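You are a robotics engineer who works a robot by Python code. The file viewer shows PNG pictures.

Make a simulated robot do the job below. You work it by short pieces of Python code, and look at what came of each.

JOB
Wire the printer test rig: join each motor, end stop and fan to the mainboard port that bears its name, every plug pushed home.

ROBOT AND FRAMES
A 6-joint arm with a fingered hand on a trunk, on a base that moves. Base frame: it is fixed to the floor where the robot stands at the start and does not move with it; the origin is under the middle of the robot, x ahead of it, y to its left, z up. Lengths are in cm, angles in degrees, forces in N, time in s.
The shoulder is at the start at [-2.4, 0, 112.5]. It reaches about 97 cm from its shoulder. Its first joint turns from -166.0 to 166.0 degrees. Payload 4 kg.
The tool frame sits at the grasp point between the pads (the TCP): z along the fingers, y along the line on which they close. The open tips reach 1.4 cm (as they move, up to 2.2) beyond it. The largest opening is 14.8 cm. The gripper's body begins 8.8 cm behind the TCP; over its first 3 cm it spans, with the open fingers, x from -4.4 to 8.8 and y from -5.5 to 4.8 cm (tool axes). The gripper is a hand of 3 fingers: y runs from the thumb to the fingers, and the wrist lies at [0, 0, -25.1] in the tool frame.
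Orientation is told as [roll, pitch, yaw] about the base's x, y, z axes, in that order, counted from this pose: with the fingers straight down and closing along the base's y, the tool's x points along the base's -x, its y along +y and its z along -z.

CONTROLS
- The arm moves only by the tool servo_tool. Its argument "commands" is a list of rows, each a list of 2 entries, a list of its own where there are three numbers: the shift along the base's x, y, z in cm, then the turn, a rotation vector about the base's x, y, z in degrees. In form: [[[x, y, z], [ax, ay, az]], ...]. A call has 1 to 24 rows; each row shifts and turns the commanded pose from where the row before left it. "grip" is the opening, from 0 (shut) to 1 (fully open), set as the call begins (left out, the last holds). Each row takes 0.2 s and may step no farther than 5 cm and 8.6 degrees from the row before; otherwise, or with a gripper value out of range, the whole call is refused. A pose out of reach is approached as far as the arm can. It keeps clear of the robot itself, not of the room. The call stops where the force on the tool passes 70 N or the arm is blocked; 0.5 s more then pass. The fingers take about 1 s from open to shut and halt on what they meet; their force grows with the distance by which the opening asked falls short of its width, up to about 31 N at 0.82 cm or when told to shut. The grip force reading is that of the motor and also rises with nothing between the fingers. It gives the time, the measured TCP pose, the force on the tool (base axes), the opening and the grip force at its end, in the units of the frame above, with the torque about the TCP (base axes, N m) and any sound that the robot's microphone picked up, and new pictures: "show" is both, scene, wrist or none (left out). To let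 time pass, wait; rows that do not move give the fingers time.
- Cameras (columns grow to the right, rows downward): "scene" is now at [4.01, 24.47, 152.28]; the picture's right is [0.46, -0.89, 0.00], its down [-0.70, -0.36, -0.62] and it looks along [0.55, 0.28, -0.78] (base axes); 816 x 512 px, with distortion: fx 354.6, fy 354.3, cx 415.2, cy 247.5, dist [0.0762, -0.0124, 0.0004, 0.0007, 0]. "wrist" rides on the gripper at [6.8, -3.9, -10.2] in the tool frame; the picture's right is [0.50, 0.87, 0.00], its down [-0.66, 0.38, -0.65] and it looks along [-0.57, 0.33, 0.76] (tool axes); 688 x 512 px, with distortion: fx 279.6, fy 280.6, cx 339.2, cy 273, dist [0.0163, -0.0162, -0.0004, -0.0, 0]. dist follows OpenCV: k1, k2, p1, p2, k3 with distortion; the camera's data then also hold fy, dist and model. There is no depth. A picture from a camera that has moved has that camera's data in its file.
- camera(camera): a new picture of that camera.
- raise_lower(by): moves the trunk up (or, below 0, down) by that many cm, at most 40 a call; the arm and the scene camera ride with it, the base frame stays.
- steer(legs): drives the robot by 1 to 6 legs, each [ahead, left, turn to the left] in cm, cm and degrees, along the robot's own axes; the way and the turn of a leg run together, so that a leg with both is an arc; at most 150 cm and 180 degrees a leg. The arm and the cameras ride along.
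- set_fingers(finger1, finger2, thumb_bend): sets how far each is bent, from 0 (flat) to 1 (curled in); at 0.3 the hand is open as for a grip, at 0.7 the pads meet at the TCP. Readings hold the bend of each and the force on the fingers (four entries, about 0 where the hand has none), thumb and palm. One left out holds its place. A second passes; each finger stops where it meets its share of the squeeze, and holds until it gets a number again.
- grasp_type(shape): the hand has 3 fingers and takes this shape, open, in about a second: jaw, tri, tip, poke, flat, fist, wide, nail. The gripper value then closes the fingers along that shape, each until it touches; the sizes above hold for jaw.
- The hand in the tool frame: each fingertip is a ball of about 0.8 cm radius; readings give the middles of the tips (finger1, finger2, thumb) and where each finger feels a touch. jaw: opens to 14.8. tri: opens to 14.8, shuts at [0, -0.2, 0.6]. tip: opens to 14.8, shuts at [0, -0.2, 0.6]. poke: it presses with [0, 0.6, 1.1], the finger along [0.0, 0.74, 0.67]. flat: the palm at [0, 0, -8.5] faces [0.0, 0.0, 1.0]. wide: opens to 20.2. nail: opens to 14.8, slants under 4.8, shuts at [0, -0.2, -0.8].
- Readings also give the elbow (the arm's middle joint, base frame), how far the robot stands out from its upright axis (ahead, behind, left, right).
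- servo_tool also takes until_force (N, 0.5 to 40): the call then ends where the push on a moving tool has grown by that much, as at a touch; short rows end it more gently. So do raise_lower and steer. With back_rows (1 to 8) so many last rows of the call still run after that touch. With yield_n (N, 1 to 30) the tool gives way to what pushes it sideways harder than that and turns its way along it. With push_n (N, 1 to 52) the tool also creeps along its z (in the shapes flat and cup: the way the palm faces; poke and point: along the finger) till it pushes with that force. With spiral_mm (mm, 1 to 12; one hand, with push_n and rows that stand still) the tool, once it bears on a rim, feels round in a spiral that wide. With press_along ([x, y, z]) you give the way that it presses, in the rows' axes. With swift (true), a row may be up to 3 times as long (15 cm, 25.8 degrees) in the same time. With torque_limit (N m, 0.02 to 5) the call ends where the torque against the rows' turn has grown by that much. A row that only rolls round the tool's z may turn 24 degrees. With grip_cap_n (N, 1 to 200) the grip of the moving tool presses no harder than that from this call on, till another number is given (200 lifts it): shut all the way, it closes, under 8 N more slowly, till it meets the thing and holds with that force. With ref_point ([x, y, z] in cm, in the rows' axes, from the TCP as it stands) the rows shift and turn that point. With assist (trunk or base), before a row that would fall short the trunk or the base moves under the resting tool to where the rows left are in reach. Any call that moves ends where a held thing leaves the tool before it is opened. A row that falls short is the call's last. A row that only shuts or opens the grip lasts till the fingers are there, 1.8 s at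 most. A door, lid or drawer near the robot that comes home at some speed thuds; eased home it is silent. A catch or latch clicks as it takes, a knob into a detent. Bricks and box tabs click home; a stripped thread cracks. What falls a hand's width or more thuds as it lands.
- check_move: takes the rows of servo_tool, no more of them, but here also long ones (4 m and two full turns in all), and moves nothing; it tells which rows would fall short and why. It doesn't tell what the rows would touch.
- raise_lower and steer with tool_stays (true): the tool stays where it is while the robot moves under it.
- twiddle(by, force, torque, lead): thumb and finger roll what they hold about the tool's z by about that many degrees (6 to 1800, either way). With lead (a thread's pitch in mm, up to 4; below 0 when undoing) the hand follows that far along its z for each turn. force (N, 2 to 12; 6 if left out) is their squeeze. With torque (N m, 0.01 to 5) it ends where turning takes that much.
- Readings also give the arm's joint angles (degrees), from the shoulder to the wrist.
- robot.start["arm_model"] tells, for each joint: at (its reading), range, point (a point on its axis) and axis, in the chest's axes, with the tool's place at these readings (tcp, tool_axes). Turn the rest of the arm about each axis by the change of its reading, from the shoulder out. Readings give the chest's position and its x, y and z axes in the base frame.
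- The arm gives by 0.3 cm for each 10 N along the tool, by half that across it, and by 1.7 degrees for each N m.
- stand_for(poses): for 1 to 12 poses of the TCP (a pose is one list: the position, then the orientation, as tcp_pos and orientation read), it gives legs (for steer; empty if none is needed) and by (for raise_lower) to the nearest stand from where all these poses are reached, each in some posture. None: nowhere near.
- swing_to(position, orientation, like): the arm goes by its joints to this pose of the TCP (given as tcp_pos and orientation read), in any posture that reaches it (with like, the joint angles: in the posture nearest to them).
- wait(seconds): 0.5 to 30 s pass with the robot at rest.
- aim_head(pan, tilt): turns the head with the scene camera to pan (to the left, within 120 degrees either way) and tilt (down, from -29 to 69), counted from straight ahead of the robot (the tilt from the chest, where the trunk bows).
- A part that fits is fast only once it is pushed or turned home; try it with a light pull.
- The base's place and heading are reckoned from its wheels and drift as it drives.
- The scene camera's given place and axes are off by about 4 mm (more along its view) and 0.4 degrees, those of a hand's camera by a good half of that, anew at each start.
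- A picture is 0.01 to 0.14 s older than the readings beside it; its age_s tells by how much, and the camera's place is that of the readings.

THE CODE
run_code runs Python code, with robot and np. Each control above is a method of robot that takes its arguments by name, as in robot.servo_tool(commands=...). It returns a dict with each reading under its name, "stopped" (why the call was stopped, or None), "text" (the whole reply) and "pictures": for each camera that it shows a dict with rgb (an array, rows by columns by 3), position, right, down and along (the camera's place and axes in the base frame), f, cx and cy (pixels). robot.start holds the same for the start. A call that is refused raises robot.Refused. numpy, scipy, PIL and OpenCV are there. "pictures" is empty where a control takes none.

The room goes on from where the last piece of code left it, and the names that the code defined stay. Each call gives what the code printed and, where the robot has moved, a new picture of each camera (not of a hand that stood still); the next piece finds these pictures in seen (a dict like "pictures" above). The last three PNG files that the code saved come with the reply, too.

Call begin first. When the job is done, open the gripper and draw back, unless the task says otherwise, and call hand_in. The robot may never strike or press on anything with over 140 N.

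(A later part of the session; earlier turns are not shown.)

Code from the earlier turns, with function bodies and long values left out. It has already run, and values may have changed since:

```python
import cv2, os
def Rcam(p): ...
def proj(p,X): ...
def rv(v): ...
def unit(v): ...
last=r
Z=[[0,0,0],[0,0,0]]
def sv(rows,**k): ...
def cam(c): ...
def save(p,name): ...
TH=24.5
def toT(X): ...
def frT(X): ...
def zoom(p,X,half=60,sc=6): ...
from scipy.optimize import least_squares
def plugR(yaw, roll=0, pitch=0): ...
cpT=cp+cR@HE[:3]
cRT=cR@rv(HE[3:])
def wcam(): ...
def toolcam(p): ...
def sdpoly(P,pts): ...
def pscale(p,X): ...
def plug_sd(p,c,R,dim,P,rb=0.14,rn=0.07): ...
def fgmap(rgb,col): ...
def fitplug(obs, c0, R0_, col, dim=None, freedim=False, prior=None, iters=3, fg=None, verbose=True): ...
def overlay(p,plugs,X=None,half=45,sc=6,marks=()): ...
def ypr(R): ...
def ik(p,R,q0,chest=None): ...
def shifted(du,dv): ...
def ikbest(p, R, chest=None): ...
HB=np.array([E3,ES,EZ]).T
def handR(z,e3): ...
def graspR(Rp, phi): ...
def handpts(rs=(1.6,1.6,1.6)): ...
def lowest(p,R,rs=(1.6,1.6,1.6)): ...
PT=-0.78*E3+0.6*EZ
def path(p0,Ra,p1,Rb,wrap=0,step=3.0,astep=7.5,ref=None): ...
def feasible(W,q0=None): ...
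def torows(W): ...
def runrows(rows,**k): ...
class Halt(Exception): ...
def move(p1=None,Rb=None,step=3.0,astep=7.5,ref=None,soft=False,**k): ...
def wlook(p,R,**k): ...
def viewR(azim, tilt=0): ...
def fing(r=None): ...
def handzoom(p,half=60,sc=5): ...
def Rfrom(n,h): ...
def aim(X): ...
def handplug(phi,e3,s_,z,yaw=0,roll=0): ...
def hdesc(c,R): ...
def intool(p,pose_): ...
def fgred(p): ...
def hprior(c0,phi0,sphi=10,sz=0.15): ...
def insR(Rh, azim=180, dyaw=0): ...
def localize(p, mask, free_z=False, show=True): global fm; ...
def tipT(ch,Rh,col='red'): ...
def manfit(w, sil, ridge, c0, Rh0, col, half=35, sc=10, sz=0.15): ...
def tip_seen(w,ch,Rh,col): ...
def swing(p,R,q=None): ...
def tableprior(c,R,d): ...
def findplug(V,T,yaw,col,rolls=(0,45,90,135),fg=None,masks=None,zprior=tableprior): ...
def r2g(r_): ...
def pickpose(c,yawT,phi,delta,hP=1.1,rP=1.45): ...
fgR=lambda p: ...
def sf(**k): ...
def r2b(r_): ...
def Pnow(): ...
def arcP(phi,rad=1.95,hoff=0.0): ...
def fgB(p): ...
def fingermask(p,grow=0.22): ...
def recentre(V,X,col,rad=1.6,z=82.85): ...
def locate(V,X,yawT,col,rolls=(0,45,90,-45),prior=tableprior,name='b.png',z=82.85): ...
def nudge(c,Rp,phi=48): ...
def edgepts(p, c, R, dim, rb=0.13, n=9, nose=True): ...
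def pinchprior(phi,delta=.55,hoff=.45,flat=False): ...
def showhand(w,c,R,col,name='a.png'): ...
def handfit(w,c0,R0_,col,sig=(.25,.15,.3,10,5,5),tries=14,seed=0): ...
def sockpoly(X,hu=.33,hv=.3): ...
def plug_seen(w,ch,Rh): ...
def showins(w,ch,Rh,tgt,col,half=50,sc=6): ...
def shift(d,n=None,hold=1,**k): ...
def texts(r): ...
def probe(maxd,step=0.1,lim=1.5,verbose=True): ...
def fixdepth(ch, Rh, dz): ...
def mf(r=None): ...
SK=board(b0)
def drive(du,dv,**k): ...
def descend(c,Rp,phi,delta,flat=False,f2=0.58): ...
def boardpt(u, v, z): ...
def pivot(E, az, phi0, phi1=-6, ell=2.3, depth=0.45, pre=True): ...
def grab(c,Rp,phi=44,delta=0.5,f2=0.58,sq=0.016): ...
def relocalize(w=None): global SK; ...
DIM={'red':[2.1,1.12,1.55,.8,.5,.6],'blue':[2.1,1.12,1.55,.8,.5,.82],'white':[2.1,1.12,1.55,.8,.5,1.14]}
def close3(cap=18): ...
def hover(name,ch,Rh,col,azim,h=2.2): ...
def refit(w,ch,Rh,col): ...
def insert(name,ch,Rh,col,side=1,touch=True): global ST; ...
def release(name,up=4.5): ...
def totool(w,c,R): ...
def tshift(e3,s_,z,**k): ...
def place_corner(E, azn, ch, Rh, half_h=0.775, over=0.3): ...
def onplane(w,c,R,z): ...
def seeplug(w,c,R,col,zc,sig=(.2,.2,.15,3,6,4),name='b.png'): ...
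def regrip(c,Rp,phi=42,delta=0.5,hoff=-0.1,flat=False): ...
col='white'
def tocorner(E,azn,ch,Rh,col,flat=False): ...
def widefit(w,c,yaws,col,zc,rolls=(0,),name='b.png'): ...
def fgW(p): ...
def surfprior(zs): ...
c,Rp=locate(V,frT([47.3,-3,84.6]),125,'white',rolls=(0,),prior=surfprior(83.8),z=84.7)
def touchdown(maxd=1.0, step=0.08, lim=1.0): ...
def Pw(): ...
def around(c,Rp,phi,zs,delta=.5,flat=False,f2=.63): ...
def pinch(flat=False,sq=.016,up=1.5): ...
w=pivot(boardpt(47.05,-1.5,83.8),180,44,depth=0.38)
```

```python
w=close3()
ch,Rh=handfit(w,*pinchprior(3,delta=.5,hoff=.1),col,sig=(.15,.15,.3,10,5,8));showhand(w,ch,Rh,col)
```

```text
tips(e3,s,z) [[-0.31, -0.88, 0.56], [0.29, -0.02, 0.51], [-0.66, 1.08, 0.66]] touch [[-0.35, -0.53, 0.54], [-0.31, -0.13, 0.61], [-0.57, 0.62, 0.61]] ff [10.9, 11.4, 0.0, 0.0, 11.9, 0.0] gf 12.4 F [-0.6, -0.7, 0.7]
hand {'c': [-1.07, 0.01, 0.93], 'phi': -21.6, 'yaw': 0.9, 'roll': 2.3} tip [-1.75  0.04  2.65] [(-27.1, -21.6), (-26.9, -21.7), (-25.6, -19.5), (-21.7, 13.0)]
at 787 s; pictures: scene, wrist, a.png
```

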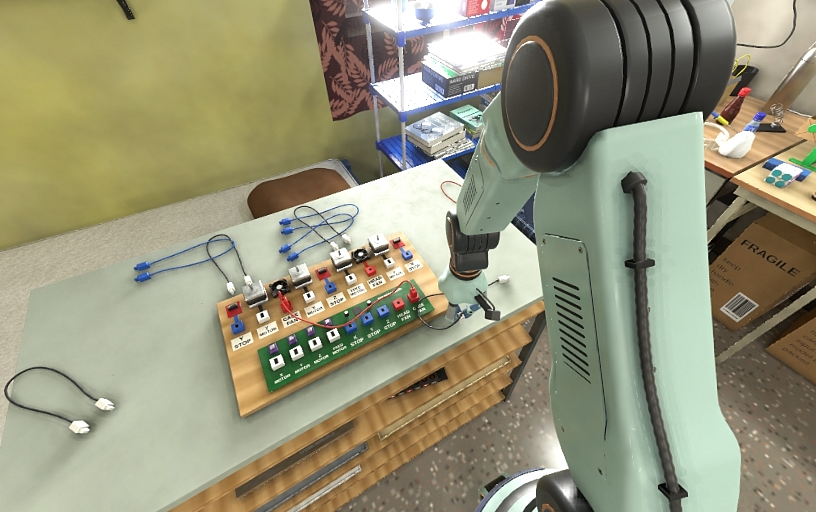

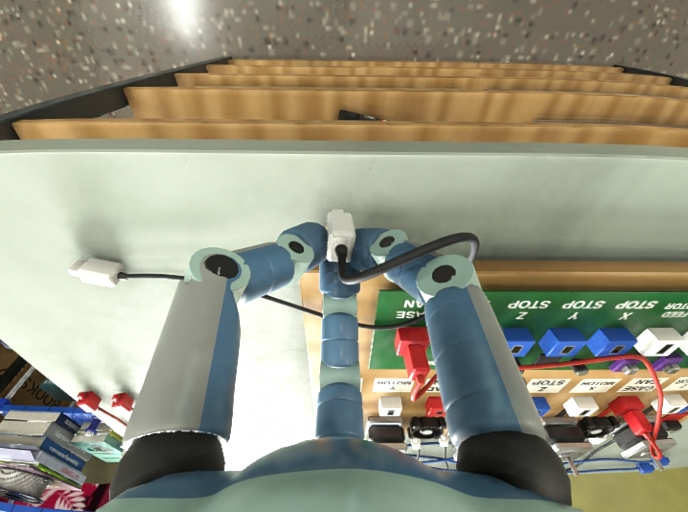

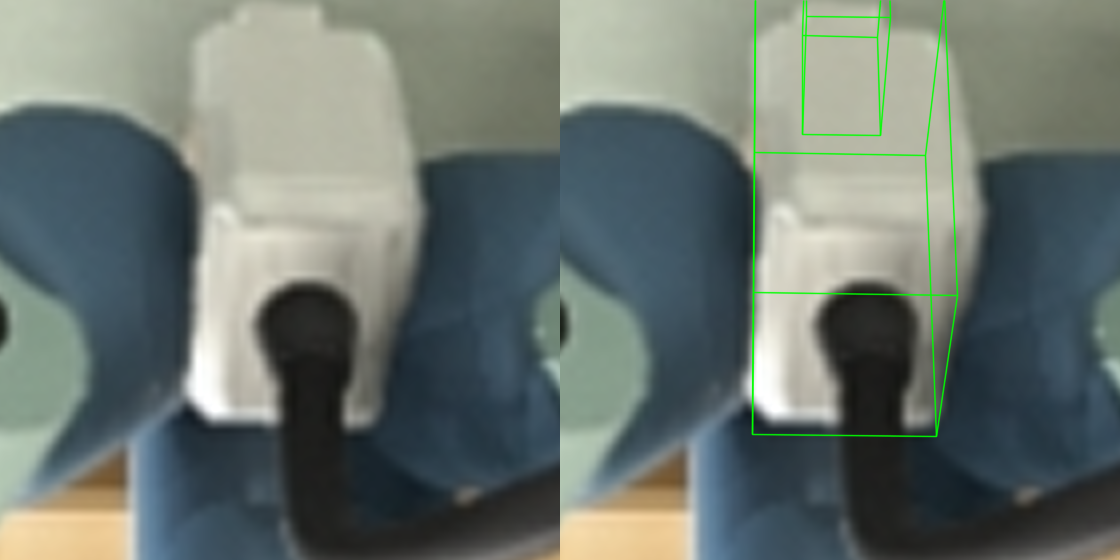

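```python
def fgB2(p):
    f=cv2.GaussianBlur(p['rgb'].astype(float),(0,0),0.5);return np.clip(((f[...,2]-f[...,0])/(f[...,2]+f[...,0]+15)-0.36)/0.14,0,1)
FGH={'white':fgW,'red':fgR,'blue':fgB2}
def touches(n=5):
    T=[]
    for i in range(n):
        r=sv([Z]);T.append([np.full(3,np.nan) if t is None else t for t in r['touch']])
    return np.nanmean(np.array(T,float),0)
def silfit(w,c0,R0_,col,sig=(.25,.15,.3,10,6,8),tch=None,starts=(-10,0,10),name='a.png',flat=False):
    wt=toolcam(w);fm_=FGH[col](w);f=w['rgb'].astype(float);sg=np.array(sig,float);dim=np.array(DIM[col])
    ign=np.zeros(fm_.shape,bool)
    if col=='white': ign=cv2.dilate(((f.max(2)<85)&(f[...,2]-f[...,0]<14)).astype(np.uint8),np.ones((4,4),np.uint8))>0
    Ru=R0_@rv([-90,0,0]) if flat else R0_;rear=c0-R0_[:,0]*dim[0]/2
    def un(x):
        x=x*sg;R=Ru@rv([x[5],x[3],x[4]]);c=rear+Ru@x[:3]+R[:,0]*dim[0]/2;return c,(R@rv([90,0,0]) if flat else R)
    u=proj(wt,c0)[0];xs,ys=np.meshgrid(np.arange(int(u[0])-34,int(u[0])+34),np.arange(int(u[1])-48,int(u[1])+40));P0=np.stack([xs.ravel(),ys.ravel()],1);P0=P0[~ign[P0[:,1],P0[:,0]]];res=[]
    for s0 in starts:
        x=np.zeros(6);x[3]=s0/sg[3]
        for band,s_ in ((10,1.6),(4,.6)):
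            P=P0[np.abs(plug_sd(wt,*un(x),dim,P0.astype(float)))<band]
            if band>5: P=P[(P.sum(1)%2)==0]
            y=fm_[P[:,1],P[:,0]];Pf=P.astype(float)
            def fn(x):
                c,R=un(x);e=1/(1+np.exp(np.clip(plug_sd(wt,c,R,dim,Pf)/s_,-30,30)))-y
                e=e/np.sqrt(1+(e/.6)**2);pr=[x*.5]
                if tch is not None and np.isfinite(tch[1]).all():
                    pr.append([((tch[1]-c)@(R@rv([-90,0,0]) if flat else R)[:,2]-(dim[1 if flat else 2]/2-.03))/.06*.5])
                return np.concatenate([e]+pr)
            x=least_squares(fn,x,max_nfev=15,jac=lambda x:np.stack([(fn(x+d*.02)-fn(x-d*.02))/.04 for d in np.eye(6)],1)).x
        c,R=un(x);res.append((np.sum(((plug_sd(wt,c,R,dim,P0.astype(float))<0)-fm_[P0[:,1],P0[:,0]])**2)+.25*x@x,x))
    res.sort(key=lambda t:t[0]);c,R=un(res[0][1]);ds=lambda c,R:hdesc(c,R@rv([-90,0,0]) if flat else R)
    print('sil',ds(c,R),'tip',(HB.T@tipT(c,R,col)).round(2),[(round(float(a)),ds(*un(x))['phi']) for a,x in res])
    if name:
        q=dict(wt);q['rgb']=np.repeat((np.where(ign,.5,fm_)*255).astype(np.uint8)[...,None],3,2)
        save(np.hstack([overlay(wt,[(c,R,dim)],X=c,half=38,sc=6),overlay(q,[(c,R,dim)],X=c,half=38,sc=6)]),name)
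    return c,R
tch=touches();print((tch@HB).round(2));w=wcam()
ch,Rh=silfit(w,*pinchprior(2,delta=.4,hoff=.4),col,tch=tch)
```

```text
[[-0.36 -0.57  0.5 ]
 [-0.23 -0.02  0.62]
 [-0.61  0.67  0.59]]
sil {'c': [-1.01, -0.03, 0.96], 'phi': 2.7, 'yaw': 3.3, 'roll': 7.2} tip [-0.93  0.08  2.81] [(83, 2.7), (83, 2.7), (83, 2.7)]
at 789 s; pictures: scene, wrist, a.png
```

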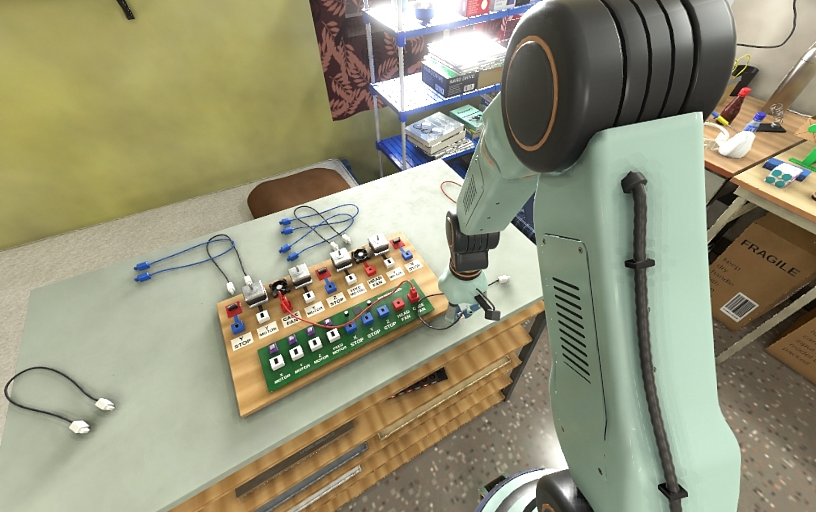

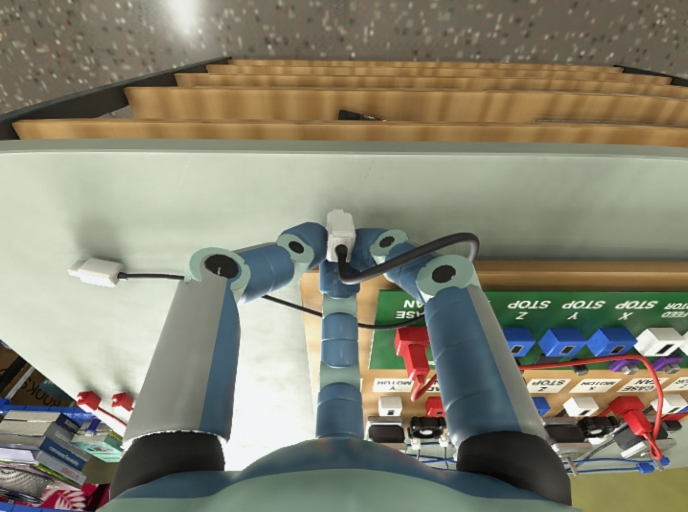

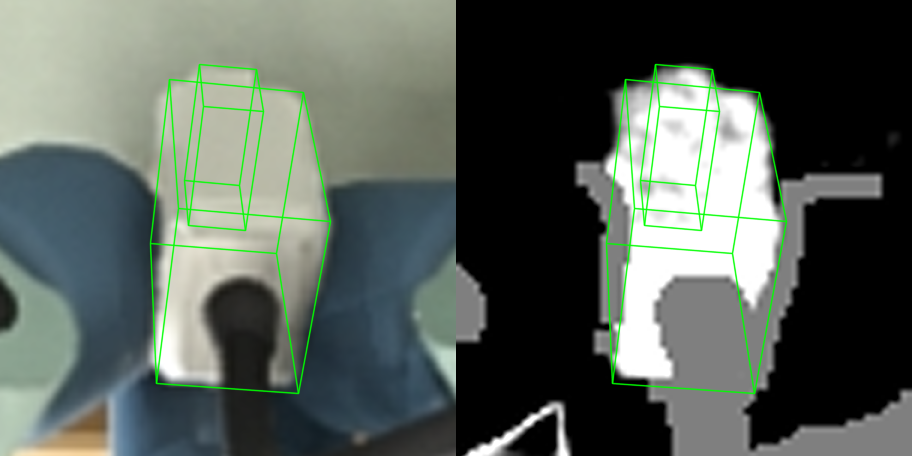

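```python
def refit(w,ch,Rh,col): return ch,Rh
move(frT([46,-6,92]),step=1.5)
move(frT([58,-8,93]),insR(Rh,180),step=1.5,astep=6);fing()
ch,Rh=silfit(wcam(),ch,Rh,col,tch=touches(),sig=(.15,.15,.2,5,4,5),starts=(0,))
move(frT([64,4,93]),step=1.5)
hover('dYM',ch,Rh,col,180)
```

```text
tips(e3,s,z) [[-0.31, -0.88, 0.56], [0.21, 0.03, 0.5], [-0.63, 1.16, 0.49]] touch [[-0.39, -0.56, 0.56], [-0.32, -0.01, 0.51], [-0.61, 0.64, 0.55]] ff [16.2, 12.5, 0.0, 0.0, 17.8, 0.0] gf 17.5 F [0.4, 0.0, -0.2]
sil {'c': [-1.06, -0.08, 1.03], 'phi': 4.8, 'yaw': 5.1, 'roll': -1.0} tip [-0.91  0.08  2.87] [(88, 4.8)]
board [ 0.09 -0.06  0.08 -0.05] ['pHF', 'dFM', 'dHF', 'dYM', 'dXS'] rms px 0.15
tip-hole [-0.25 -0.17  2.09] [3.1, 37.8, 0.0, 88.3, -7.2, 41.7, 123.3]
at 802 s; pictures: scene, wrist, a.png, b.png
```

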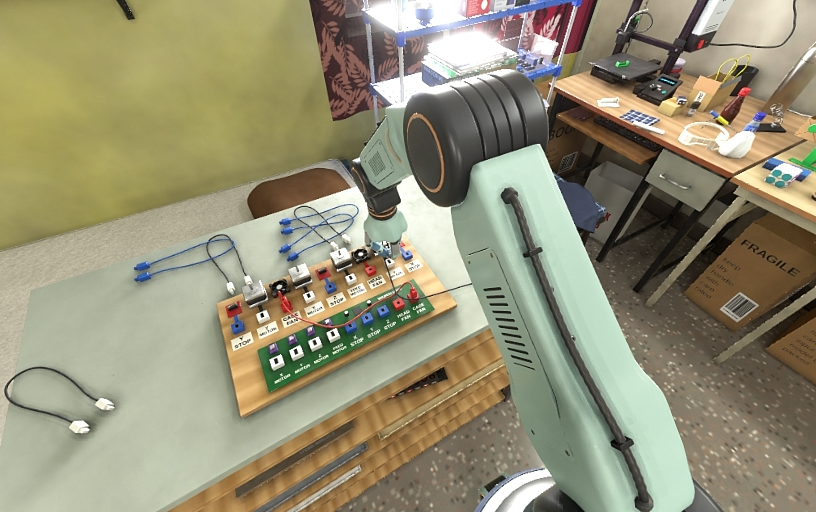

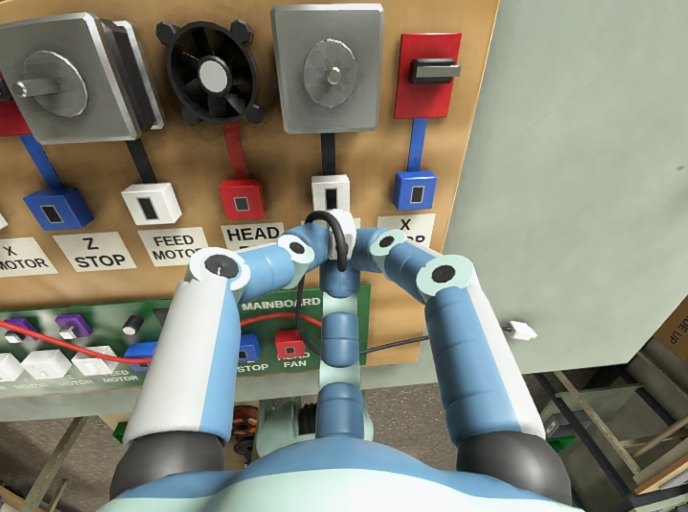

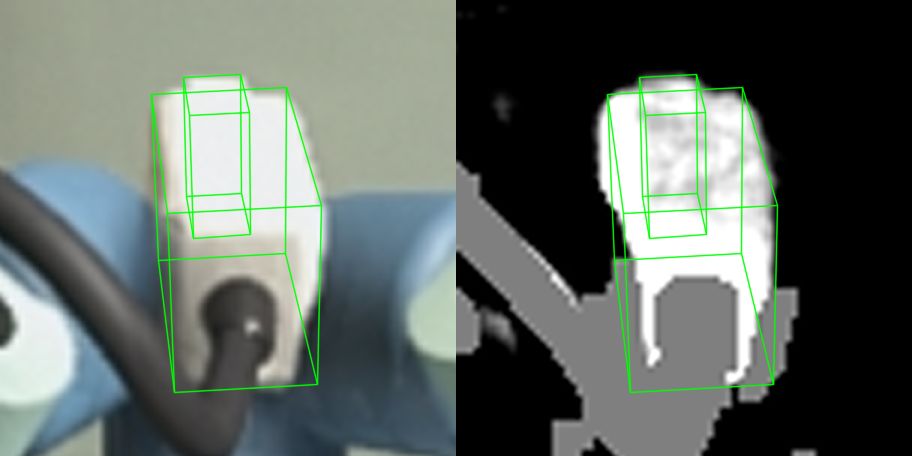

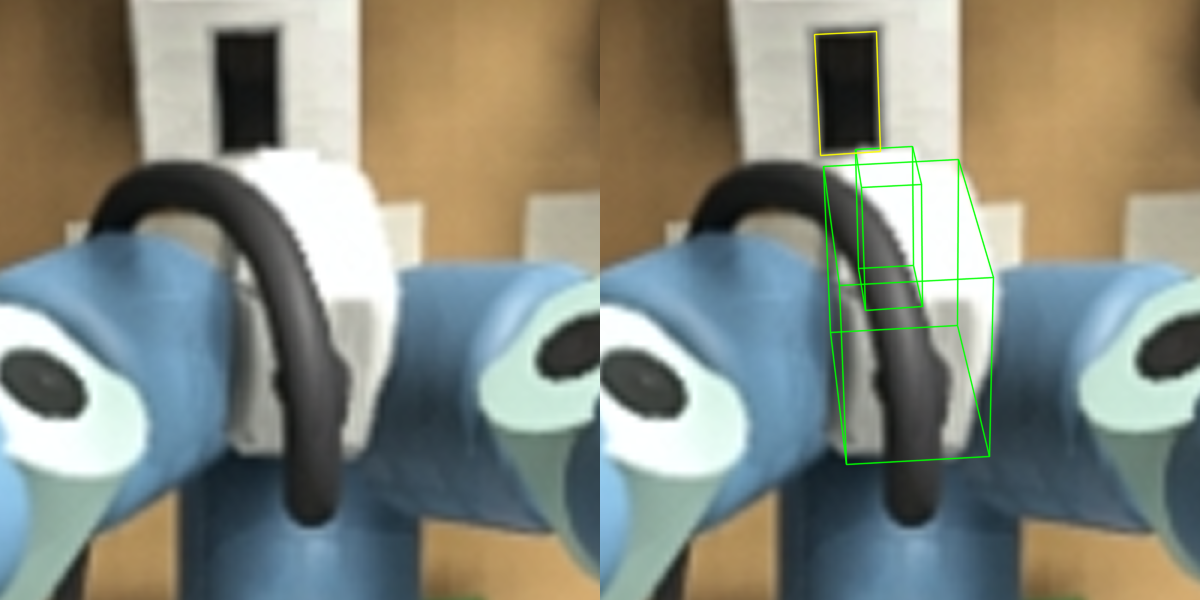

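```python
Rh=handplug(4.2,0,0,0,4.5,2.5)[1];ch=HB@np.array([-0.91,0.08,2.86])-Rh[:,0]*1.85
hover('dYM',ch,Rh,col,180,h=1.5)
insert('dYM',ch,Rh,col,side=-1)
```

```text
board [ 0.02 -0.05 -0.05 -0.02] ['pHF', 'dFM', 'dHF', 'dXS'] rms px 0.16
tip-hole [-0.06 -0.13  1.35] [8.0, 39.7, 0.0, 86.0, 9.0, 43.7, 103.5]
board [ 0.01 -0.01  0.01 -0.01] ['pHF', 'dFM', 'dHF', 'dXS'] rms px 0.15
board [ 0.03  0.1  -0.02 -0.05] ['dFM', 'dHF'] rms px 0.07
touch after 0.8 [-0.51 -0.15  1.9 ] tip-hole [ 0.01 -0.61 -0.14] depth fix 0.11
board [ 0.01 -0.03 -0.05 -0.08] ['pHF', 'dFM', 'dHF', 'dXS'] rms px 0.17
over hole [0.13 0.03 0.36]
board [-0.01 -0.01 -0.05  0.  ] ['pHF', 'dFM', 'dHF', 'dXS'] rms px 0.13
over hole [ 0.05 -0.09  0.44]
-0.1/-0.2/0.0 0.2/-0.3/-0.2 0.4/1.5/0.6 -0.3/-1.0/0.7 -0.2/-0.9/2.5 -0.3/0.9/4.2 -0.4/0.2/4.4 -1.3/0.0/6.2 -2.2/0.1/8.6 -0.5/0.3/8.5 -3.9/0.5/12.6 -3.0/-1.3/11.9 -3.4/-0.6/13.6
board [-0.   -0.01  0.11 -0.02] ['dFM', 'dHF', 'dXS'] rms px 0.08
end tip-hole [-0.36 -0.03 -0.6 ] snap False
tips(e3,s,z) [[-0.31, -0.84, 0.5], [0.19, 0.04, 0.58], [-0.59, 1.07, 0.53]] touch [[-0.41, -0.51, 0.64], [-0.26, -0.08, 0.46], [-0.56, 0.54, 0.61]] ff [22.4, 8.2, 0.0, 0.0, 24.2, 0.0] gf 17.9 F [-3.2, -1.7, 13.7]
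at 834 s; pictures: scene, wrist, b.png, a.png
```

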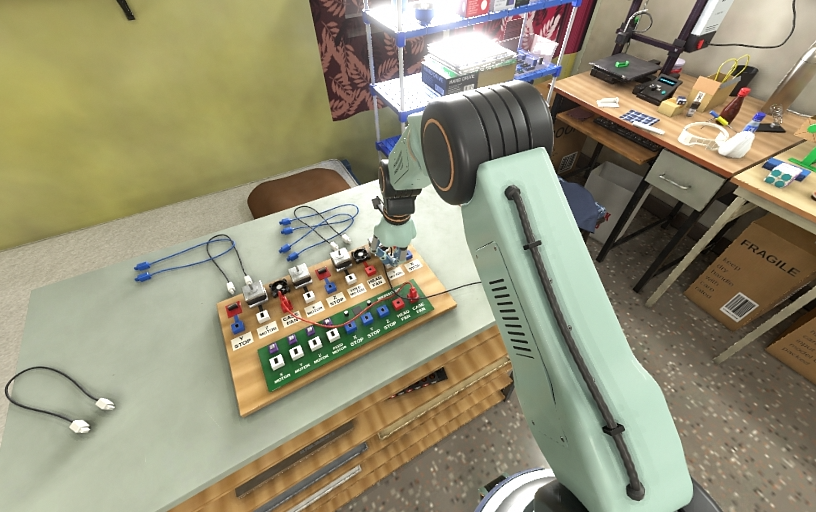

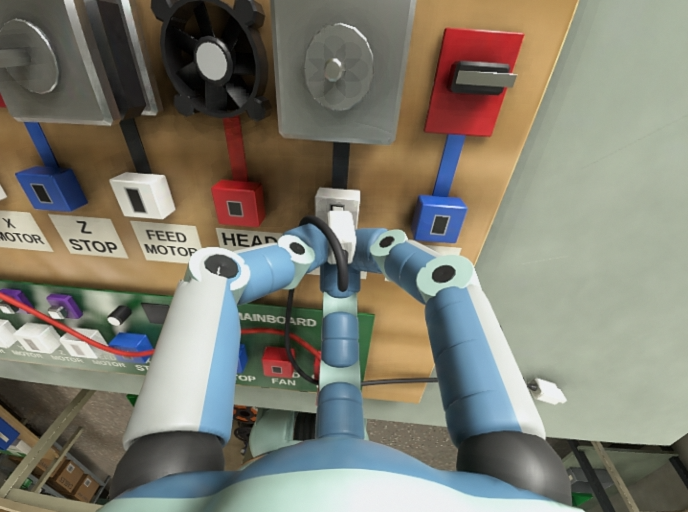

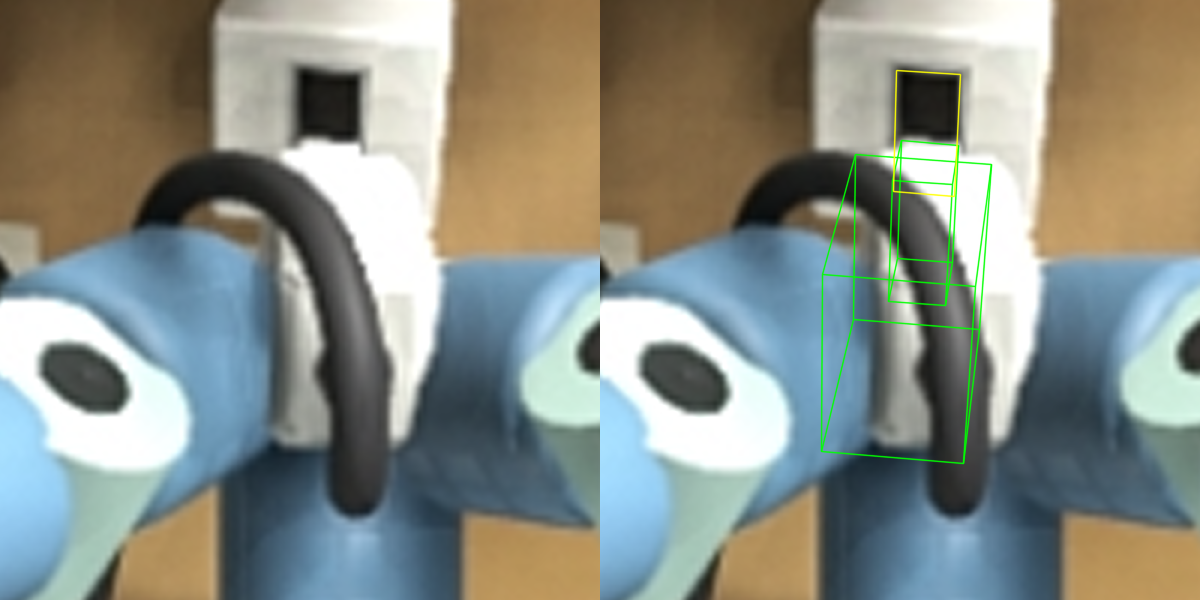

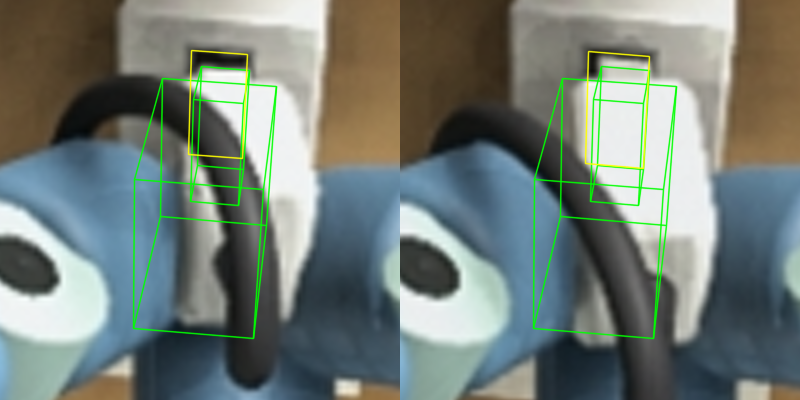

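```python
shift([0,0,3],n=6);fing()
move(frT([60,-7,93]),viewR(0),step=1.5,astep=6)
ch,Rh=silfit(wcam(),*pinchprior(2,delta=.4,hoff=.5),col,tch=touches(),sig=(.25,.15,.3,8,6,5),starts=(0,))
save(handzoom(wcam(),36,9),'b.png')
```

```text
tips(e3,s,z) [[-0.31, -0.84, 0.5], [0.19, 0.04, 0.58], [-0.66, 1.13, 0.6]] touch [[-0.38, -0.56, 0.6], [-0.34, -0.03, 0.5], [-0.65, 0.76, 0.6]] ff [19.5, 7.0, 0.1, 0.0, 19.4, 0.0] gf 17.8 F [0.1, -0.1, 0.9]
sil {'c': [-1.1, -0.05, 1.1], 'phi': 3.6, 'yaw': 5.9, 'roll': 0.4} tip [-0.98  0.14  2.93] [(181, 3.6)]
at 841 s; pictures: scene, wrist, a.png, b.png
```

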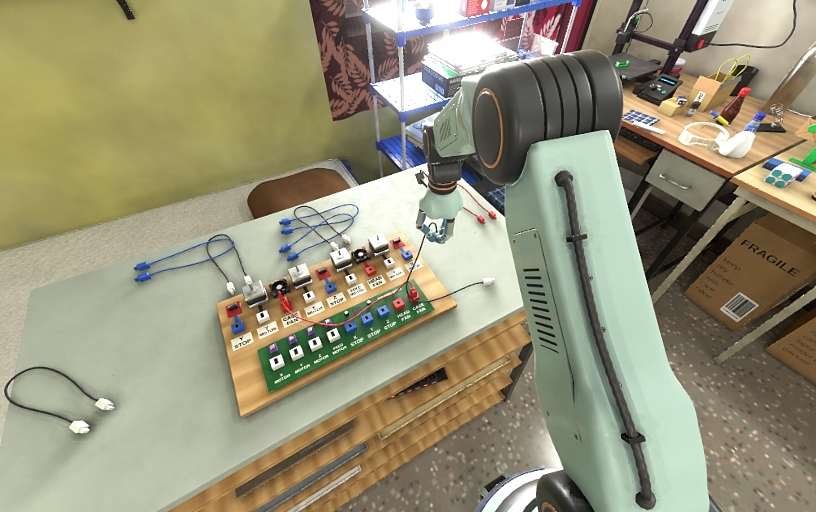

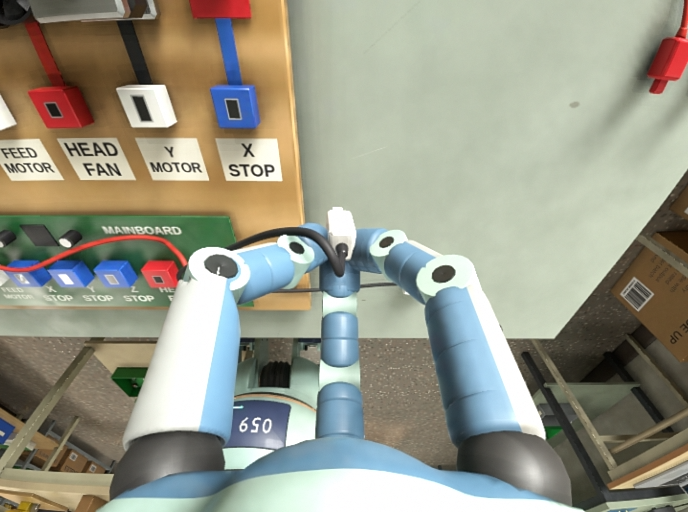

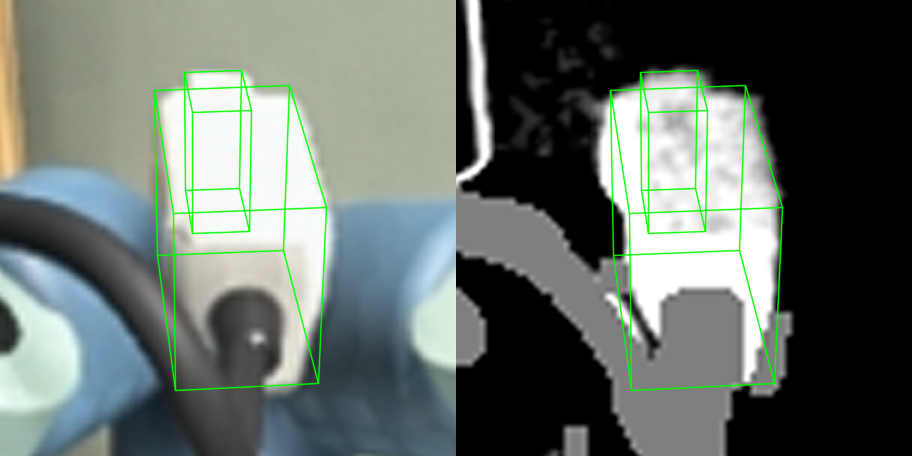

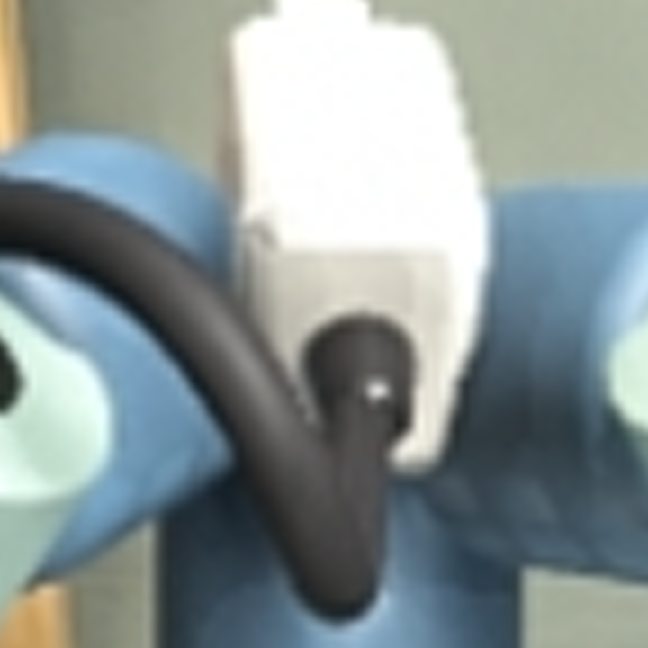

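```python
def mk(tip,phi,yaw,roll,flat=False):
    n=unit([np.sin(np.radians(phi))*np.cos(np.radians(yaw)),np.sin(np.radians(yaw)),np.cos(np.radians(phi))*np.cos(np.radians(yaw))])
    h=np.array([np.cos(np.radians(roll)),np.sin(np.radians(roll)),0]);h[2]=-(h[:2]@n[:2])/n[2];R=Rfrom(HB@n,HB@unit(h))
    return HB@np.array(tip)-R[:,0]*1.85,(R@rv([90,0,0]) if flat else R)
def insert2(name,ch,Rh,col,side=1,touch=True,offs=((0,0),(.13,0),(-.13,0),(0,.12),(0,-.12),(.26,0),(-.26,0),(.13,.13),(.13,-.13),(-.13,.13),(-.13,-.13))):
    global ST,SK
    def meas(loc=False):
        w=wcam()
        if loc: quiet(relocalize,w)
        tgt=frT(SK[name]);return w,tgt,tip_seen(w,ch,Rh,col)-tgt
    w,tgt,err=meas(True)
    if touch:
        shift(-err+frT([0,0.68*side,0.45]))
        d,F=probe(1.3,lim=1.2,verbose=False)
        if d is None: raise Halt('no top found')
        w,tgt,err=meas();dz=-(err[2]+0.03);print('touch after',d,F,'depth fix',round(dz,2))
        if abs(dz)>0.6: ST=(ch,Rh);raise Halt('odd depth')
        ch=fixdepth(ch,Rh,dz);err=tip_seen(w,ch,Rh,col)-tgt
        shift([0,0,.3+F[2]/17])
    else: shift(-err+[0,0,.3])
    ST=(ch,Rh);w,tgt,err=meas(True);pics=[];inn=False
    for o in offs:
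        for k in range(2):
            e=err-frT([o[0],o[1],.25])
            if k and np.hypot(e[0],e[1])<.04: break
            shift(-e);w,tgt,err=meas()
        if not pics: pics.append(showins(w,ch,Rh,tgt,col,36,5))
        e0=toT(err);d,F=probe(0.8,lim=2.2,verbose=False);w,tgt,err=meas();print('peck',e0,'->',toT(err),F)
        if err[2]<-0.27: inn=True;break
        if len(pics)<2: pics.append(showins(w,ch,Rh,tgt,col,36,5))
        shift([0,0,.25-err[2]+max(F[2],0)/17]);w,tgt,err=meas()
    snap=False;log=[]
    if inn:
        for i in range(22):
            F=mf();lat=np.clip(F[:2]*0.035,-.06,.06)*(np.abs(F[:2])>.5)
            r=sv([[frT([lat[0],lat[1],-.12]).tolist(),[0,0,0]],Z,Z,Z]);F=mf();tx=texts(r);log.append('%.1f/%.1f/%.1f%s'%(*F,'*'+str(tx) if tx else ''))
            if any('snap' in t or 'click' in t for t in tx): snap=True;break
            if F[2]>14.5 or r['stopped']: break
        print(' '.join(log))
        if snap: d,F=probe(0.7,lim=11,verbose=False);print('home force',F,texts(last))
    w,tgt,err=meas();print('end tip-hole',toT(err),'snap',snap);fing();pics.append(showins(w,ch,Rh,tgt,col,36,5));save(np.hstack(pics),'a.png')
    return snap
import io,contextlib
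def quiet(f,*a,**k):
    with contextlib.redirect_stdout(io.StringIO()): return f(*a,**k)
ch,Rh=mk([-0.98,0.11,2.93],3.6,5,4);print(hdesc(ch,Rh))
move(frT([64,4,93]),step=1.5)
hover('dYM',ch,Rh,col,180,h=1.5)
ok=insert2('dYM',ch,Rh,col,side=-1)
```

```text
{'c': [-1.1, -0.05, 1.09], 'phi': 3.6, 'yaw': 5.0, 'roll': 4.0}
board [-0.1   0.07  0.01 -0.04] ['pHF', 'dFM', 'dHF', 'dXS'] rms px 0.19
tip-hole [ 0.08 -0.23  1.48] [3.6, 39.0, 0.0, 86.8, -5.7, 42.6, 116.5]
touch after 0.7000000000000001 [ 0.24 -0.51  1.92] depth fix 0.26
peck [ 0.04 -0.13  0.26] -> [ 0.09  0.07 -0.04] [-0.53 -1.34  2.41]
peck [ 0.11 -0.04  0.22] -> [ 0.21 -0.    0.09] [-0.58 -0.1   2.31]
peck [-0.14  0.13  0.35] -> [-0.13  0.06 -0.13] [ 0.29 -2.32  4.38]
peck [-0.07  0.18  0.26] -> [-0.03  0.08 -0.14] [-0.69 -2.55  2.89]
Traceback (most recent call last):
  File "code120", line 49, in <module>
    ok=insert2('dYM',ch,Rh,col,side=-1)
  File "code120", line 28, in insert2
    e0=toT(err);d,F=probe(0.8,lim=2.2,verbose=False);w,tgt,err=meas();print('peck',e0,'->',toT(err),F)
                    ~~~~~^^^^^^^^^^^^^^^^^^^^^^^^^^^
  File "code57", line 8, in probe
    r=sv([[[0,0,-step],[0,0,0]],Z,Z,Z]);F=toT(r['mean force'])
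                                              ~^^^^^^^^^^^^^^
KeyError: 'mean force'
at 897 s; pictures: scene, wrist, b.png
```

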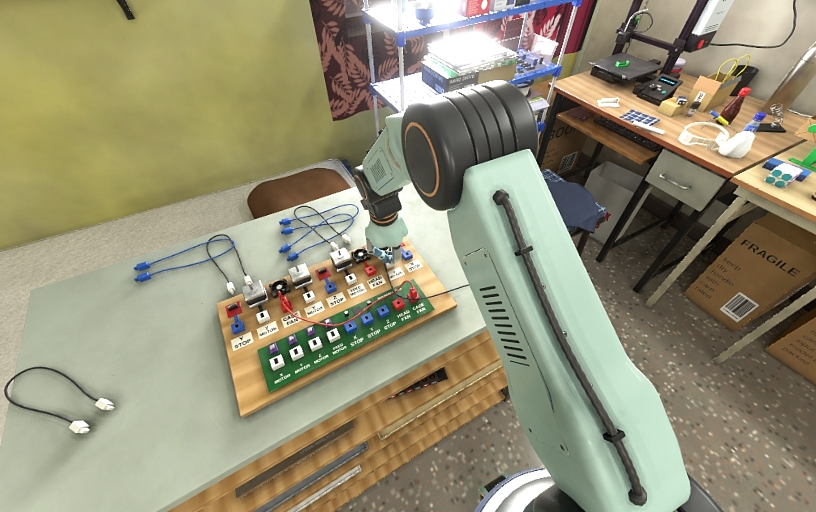

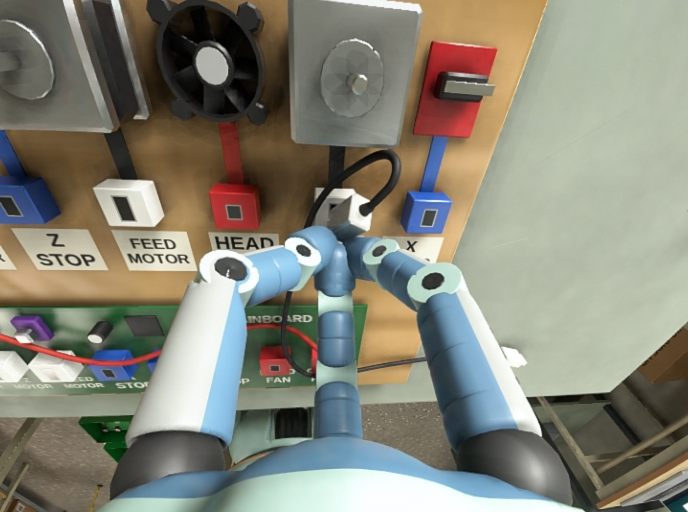

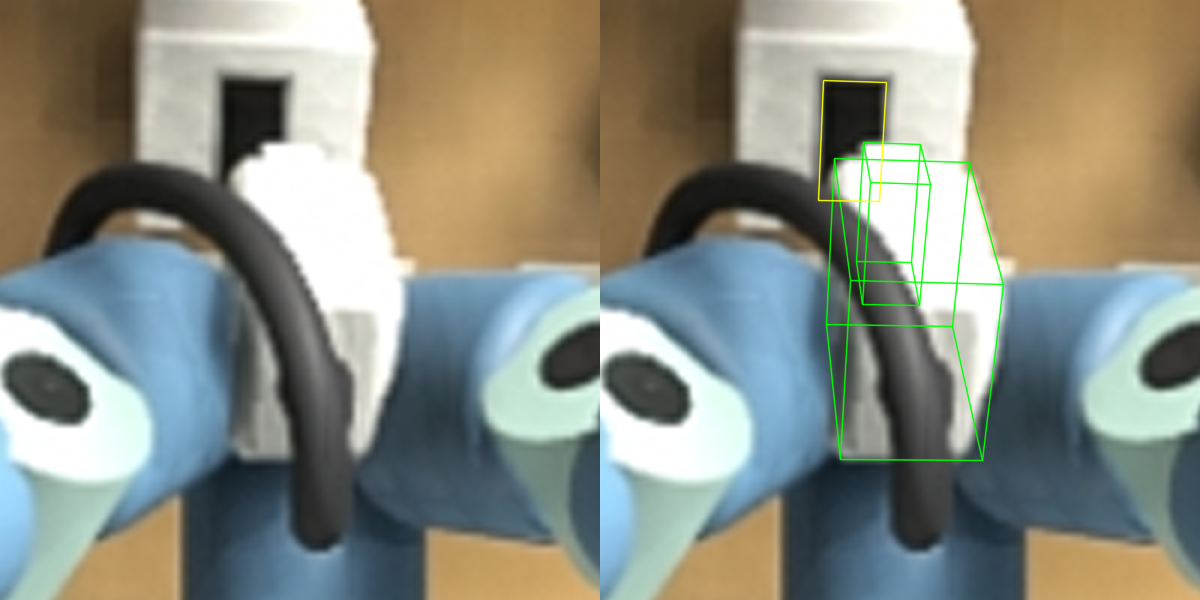

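```python
print(last['stopped'],texts(last));fing();w=wcam();save(zoom(w,frT(SK['dYM'])+[0,0,1],50,8)[0],'a.png')
s=cam('scene');save(zoom(s,frT(SK['dYM']),40,8)[0],'b.png')
```

```text
stopped in row 1: the held thing left the tool; the commanded pose is now the measured one ['stopped in row 1: the held thing left the tool; the commanded pose is now the measured one']
tips(e3,s,z) [[0.13, -0.71, 0.5], [-0.16, 0.28, 0.33], [-0.48, 0.82, 0.51]] touch [] ff [0.0, 0.0, 0.0, 0.0, 0.0, 0.1] gf 15.3 F [-0.3, -0.3, -0.2]
at 897 s; pictures: a.png, b.png
```

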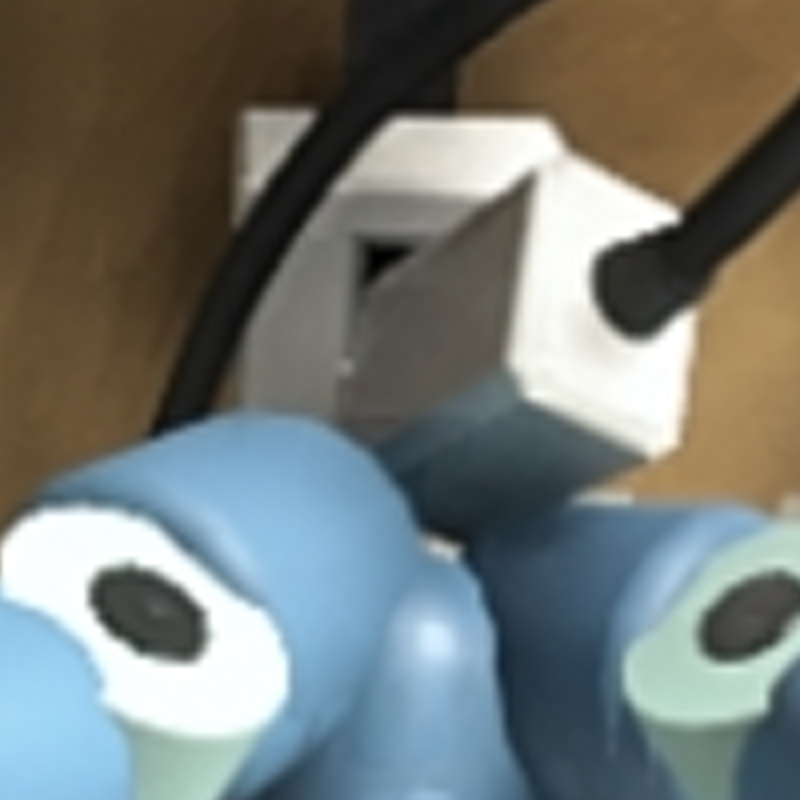

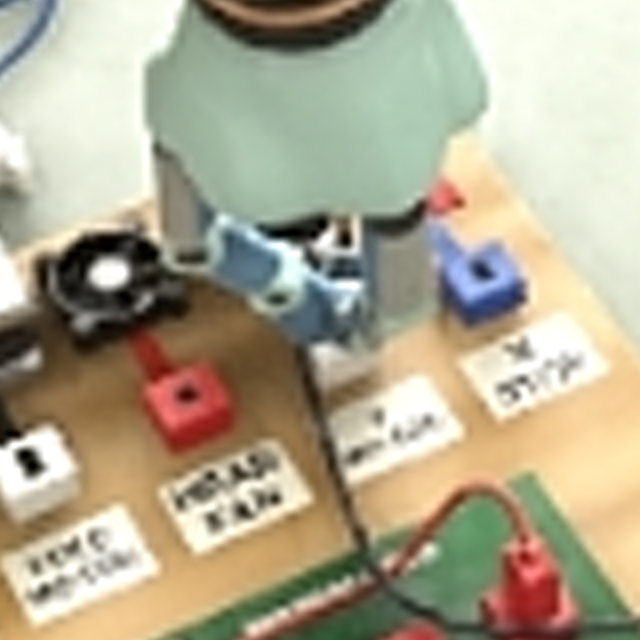

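```python
shift(frT([-.3,0,1.5]),n=8);g=[wcam()];shift([0,0,3.5],n=6);sv([Z]*4,grip=r2g(4.5),grip_cap_n=200);g.append(wcam())
save(np.hstack([zoom(q,frT(SK['dYM'])+[0,0,1],60,4)[0] for q in g]),'a.png')
```

```text
at 903 s; pictures: scene, wrist, a.png
```

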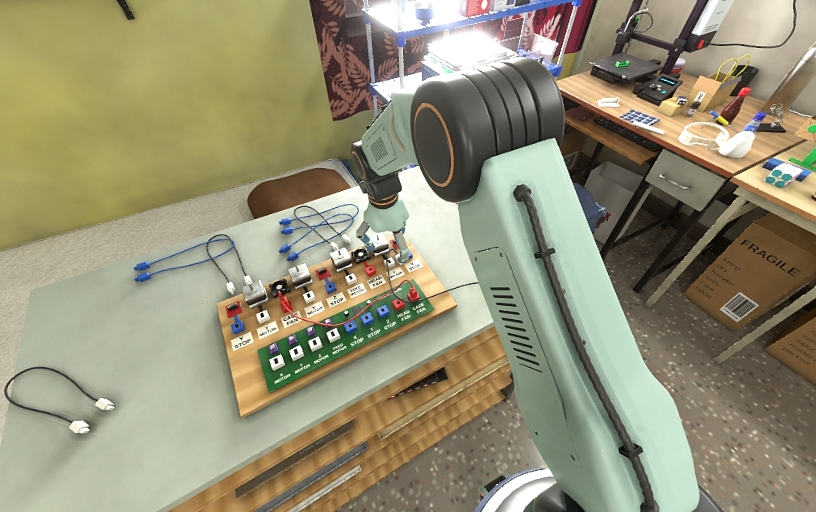

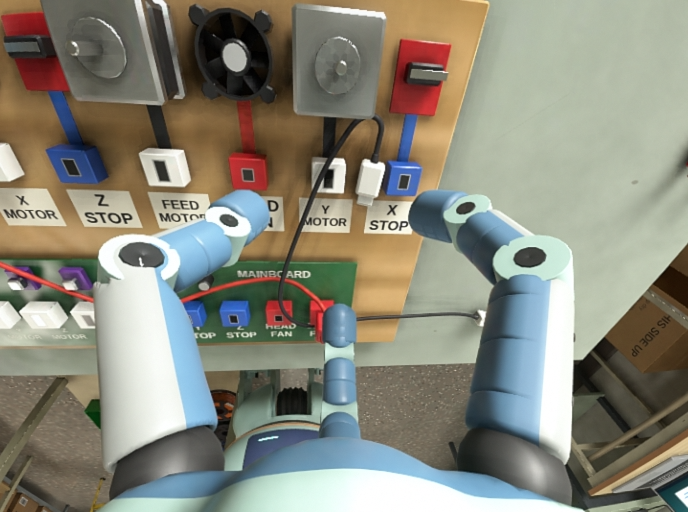

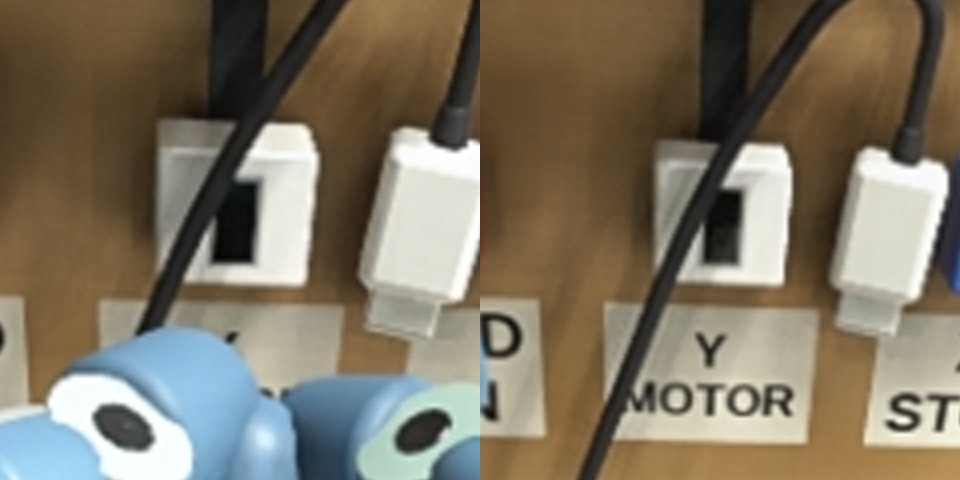

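```python
mishaps=['red CF plug slipped twice','white plug slipped at Y MOTOR socket, tipped onto the board']
sf(finger1=.5,thumb_bend=.5,finger2=.5)
X=frT([49.3,-12.5,82.7])
move(frT([56,-6,93]))
V=[wlook(X+[0,0,6.5],viewR(0)),wlook(X+[0,0,6.5],viewR(90))]
c,Rp=locate(V,X,270,'white',name='b.png')
```

```text
plug [ 49.06 -14.72  82.94] ypr [-106.89   -0.12    1.69] [(1, 0.195), (11, 0.227), (98, 0.319), (-80, 0.32)]
at 909 s; pictures: scene, wrist, b.png
```

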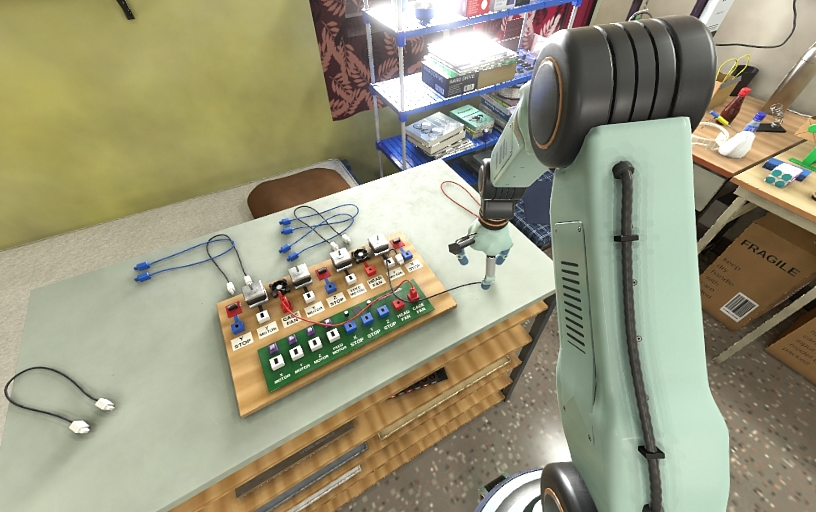

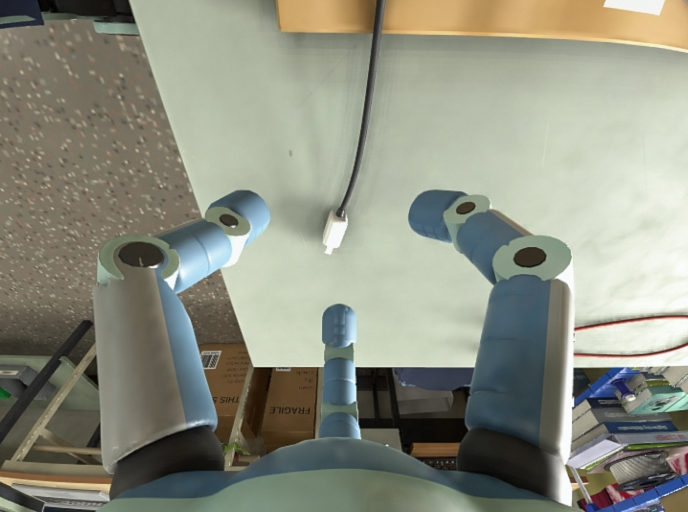

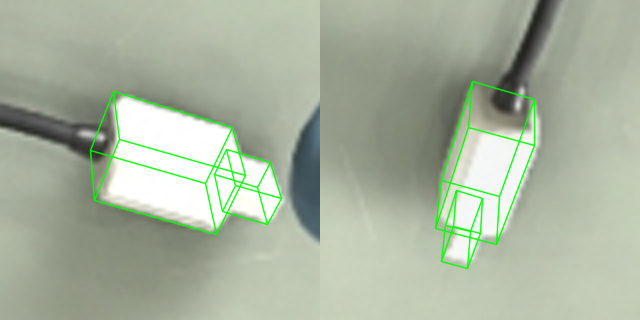

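```python
R=graspR(plugR(TH+ypr(Rp)[0]),48);print(lowest(c-R@PT,R),ikbest(c,R))
w=around(c,Rp,48,82.0);pinch(up=1.0)
for b in (.69,.70,.72):
    sf(finger1=b,thumb_bend=b);fing();print(last['bend'])
save(handzoom(wcam(),36,8),'b.png')
```

```text
{'f1': np.float64(81.98), 'f2': np.float64(83.59), 'th': np.float64(81.98), 'body': np.float64(88.03), 'cam': np.float64(85.26)} (array([  9.,  46.,   0., 103., -59.,  49.,  88.]), True)
touch 0.64 2.03 P [0.16 0.09 0.97]
tips(e3,s,z) [[-1.01, -1.61, 0.62], [2.09, 0.02, 0.61], [-0.95, 1.61, 0.71]] touch [None, None, [-1.5, 1.48, 1.63]] ff [0.0, 0.0, 0.0, 0.0, 4.5, 0.0] gf 2.1 F [-0.5, 2.2, 4.7]
tips(e3,s,z) [[-0.52, -1.16, 0.69], [2.09, 0.02, 0.61], [-0.7, 1.2, 0.62]] touch [[-0.53, -0.65, 0.52], None, [-0.66, 0.73, 0.78]] ff [7.0, 0.1, 0.0, 0.0, 7.0, 0.0] gf 7.1 F [-1.1, 0.3, -0.1]
tips(e3,s,z) [[-0.52, -1.16, 0.69], [2.09, 0.02, 0.61], [-0.7, 1.2, 0.62]] touch [[-0.62, -0.63, 0.57], None, [-0.67, 0.66, 0.67]] ff [6.9, 0.0, 0.0, 0.0, 7.0, 0.1] gf 7.4 F [0.2, -0.6, 0.1]
tips(e3,s,z) [[-0.77, -1.45, 0.87], [2.09, 0.02, 0.61], [-0.44, 0.64, 0.58]] touch [[-0.67, -1.01, 0.75], None, [-0.61, 0.29, 0.6]] ff [14.4, 0.1, 0.0, 0.1, 14.2, 0.0] gf 14.3 F [-0.6, 0.9, -0.6]
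[0.65, 0.63, 0.7]
tips(e3,s,z) [[-0.29, -1.53, 0.99], [2.09, 0.02, 0.61], [-0.43, 0.71, 0.77]] touch [[-0.36, -1.02, 0.76], None, [-0.37, 0.19, 0.78]] ff [8.7, 0.0, 0.0, 0.0, 8.6, 0.1] gf 8.5 F [0.2, -1.1, -0.1]
[0.65, 0.63, 0.7]
tips(e3,s,z) [[-0.22, -1.96, 0.86], [2.09, 0.02, 0.61], [-0.14, 0.26, 0.34]] touch [[-0.33, -1.44, 0.71], None, [-0.41, -0.15, 0.7]] ff [12.1, 0.0, 0.0, 0.0, 12.1, 0.1] gf 12.6 F [0.2, -0.3, -1.2]
[0.63, 0.63, 0.71]
at 930 s; pictures: scene, wrist, a.png, b.png
```

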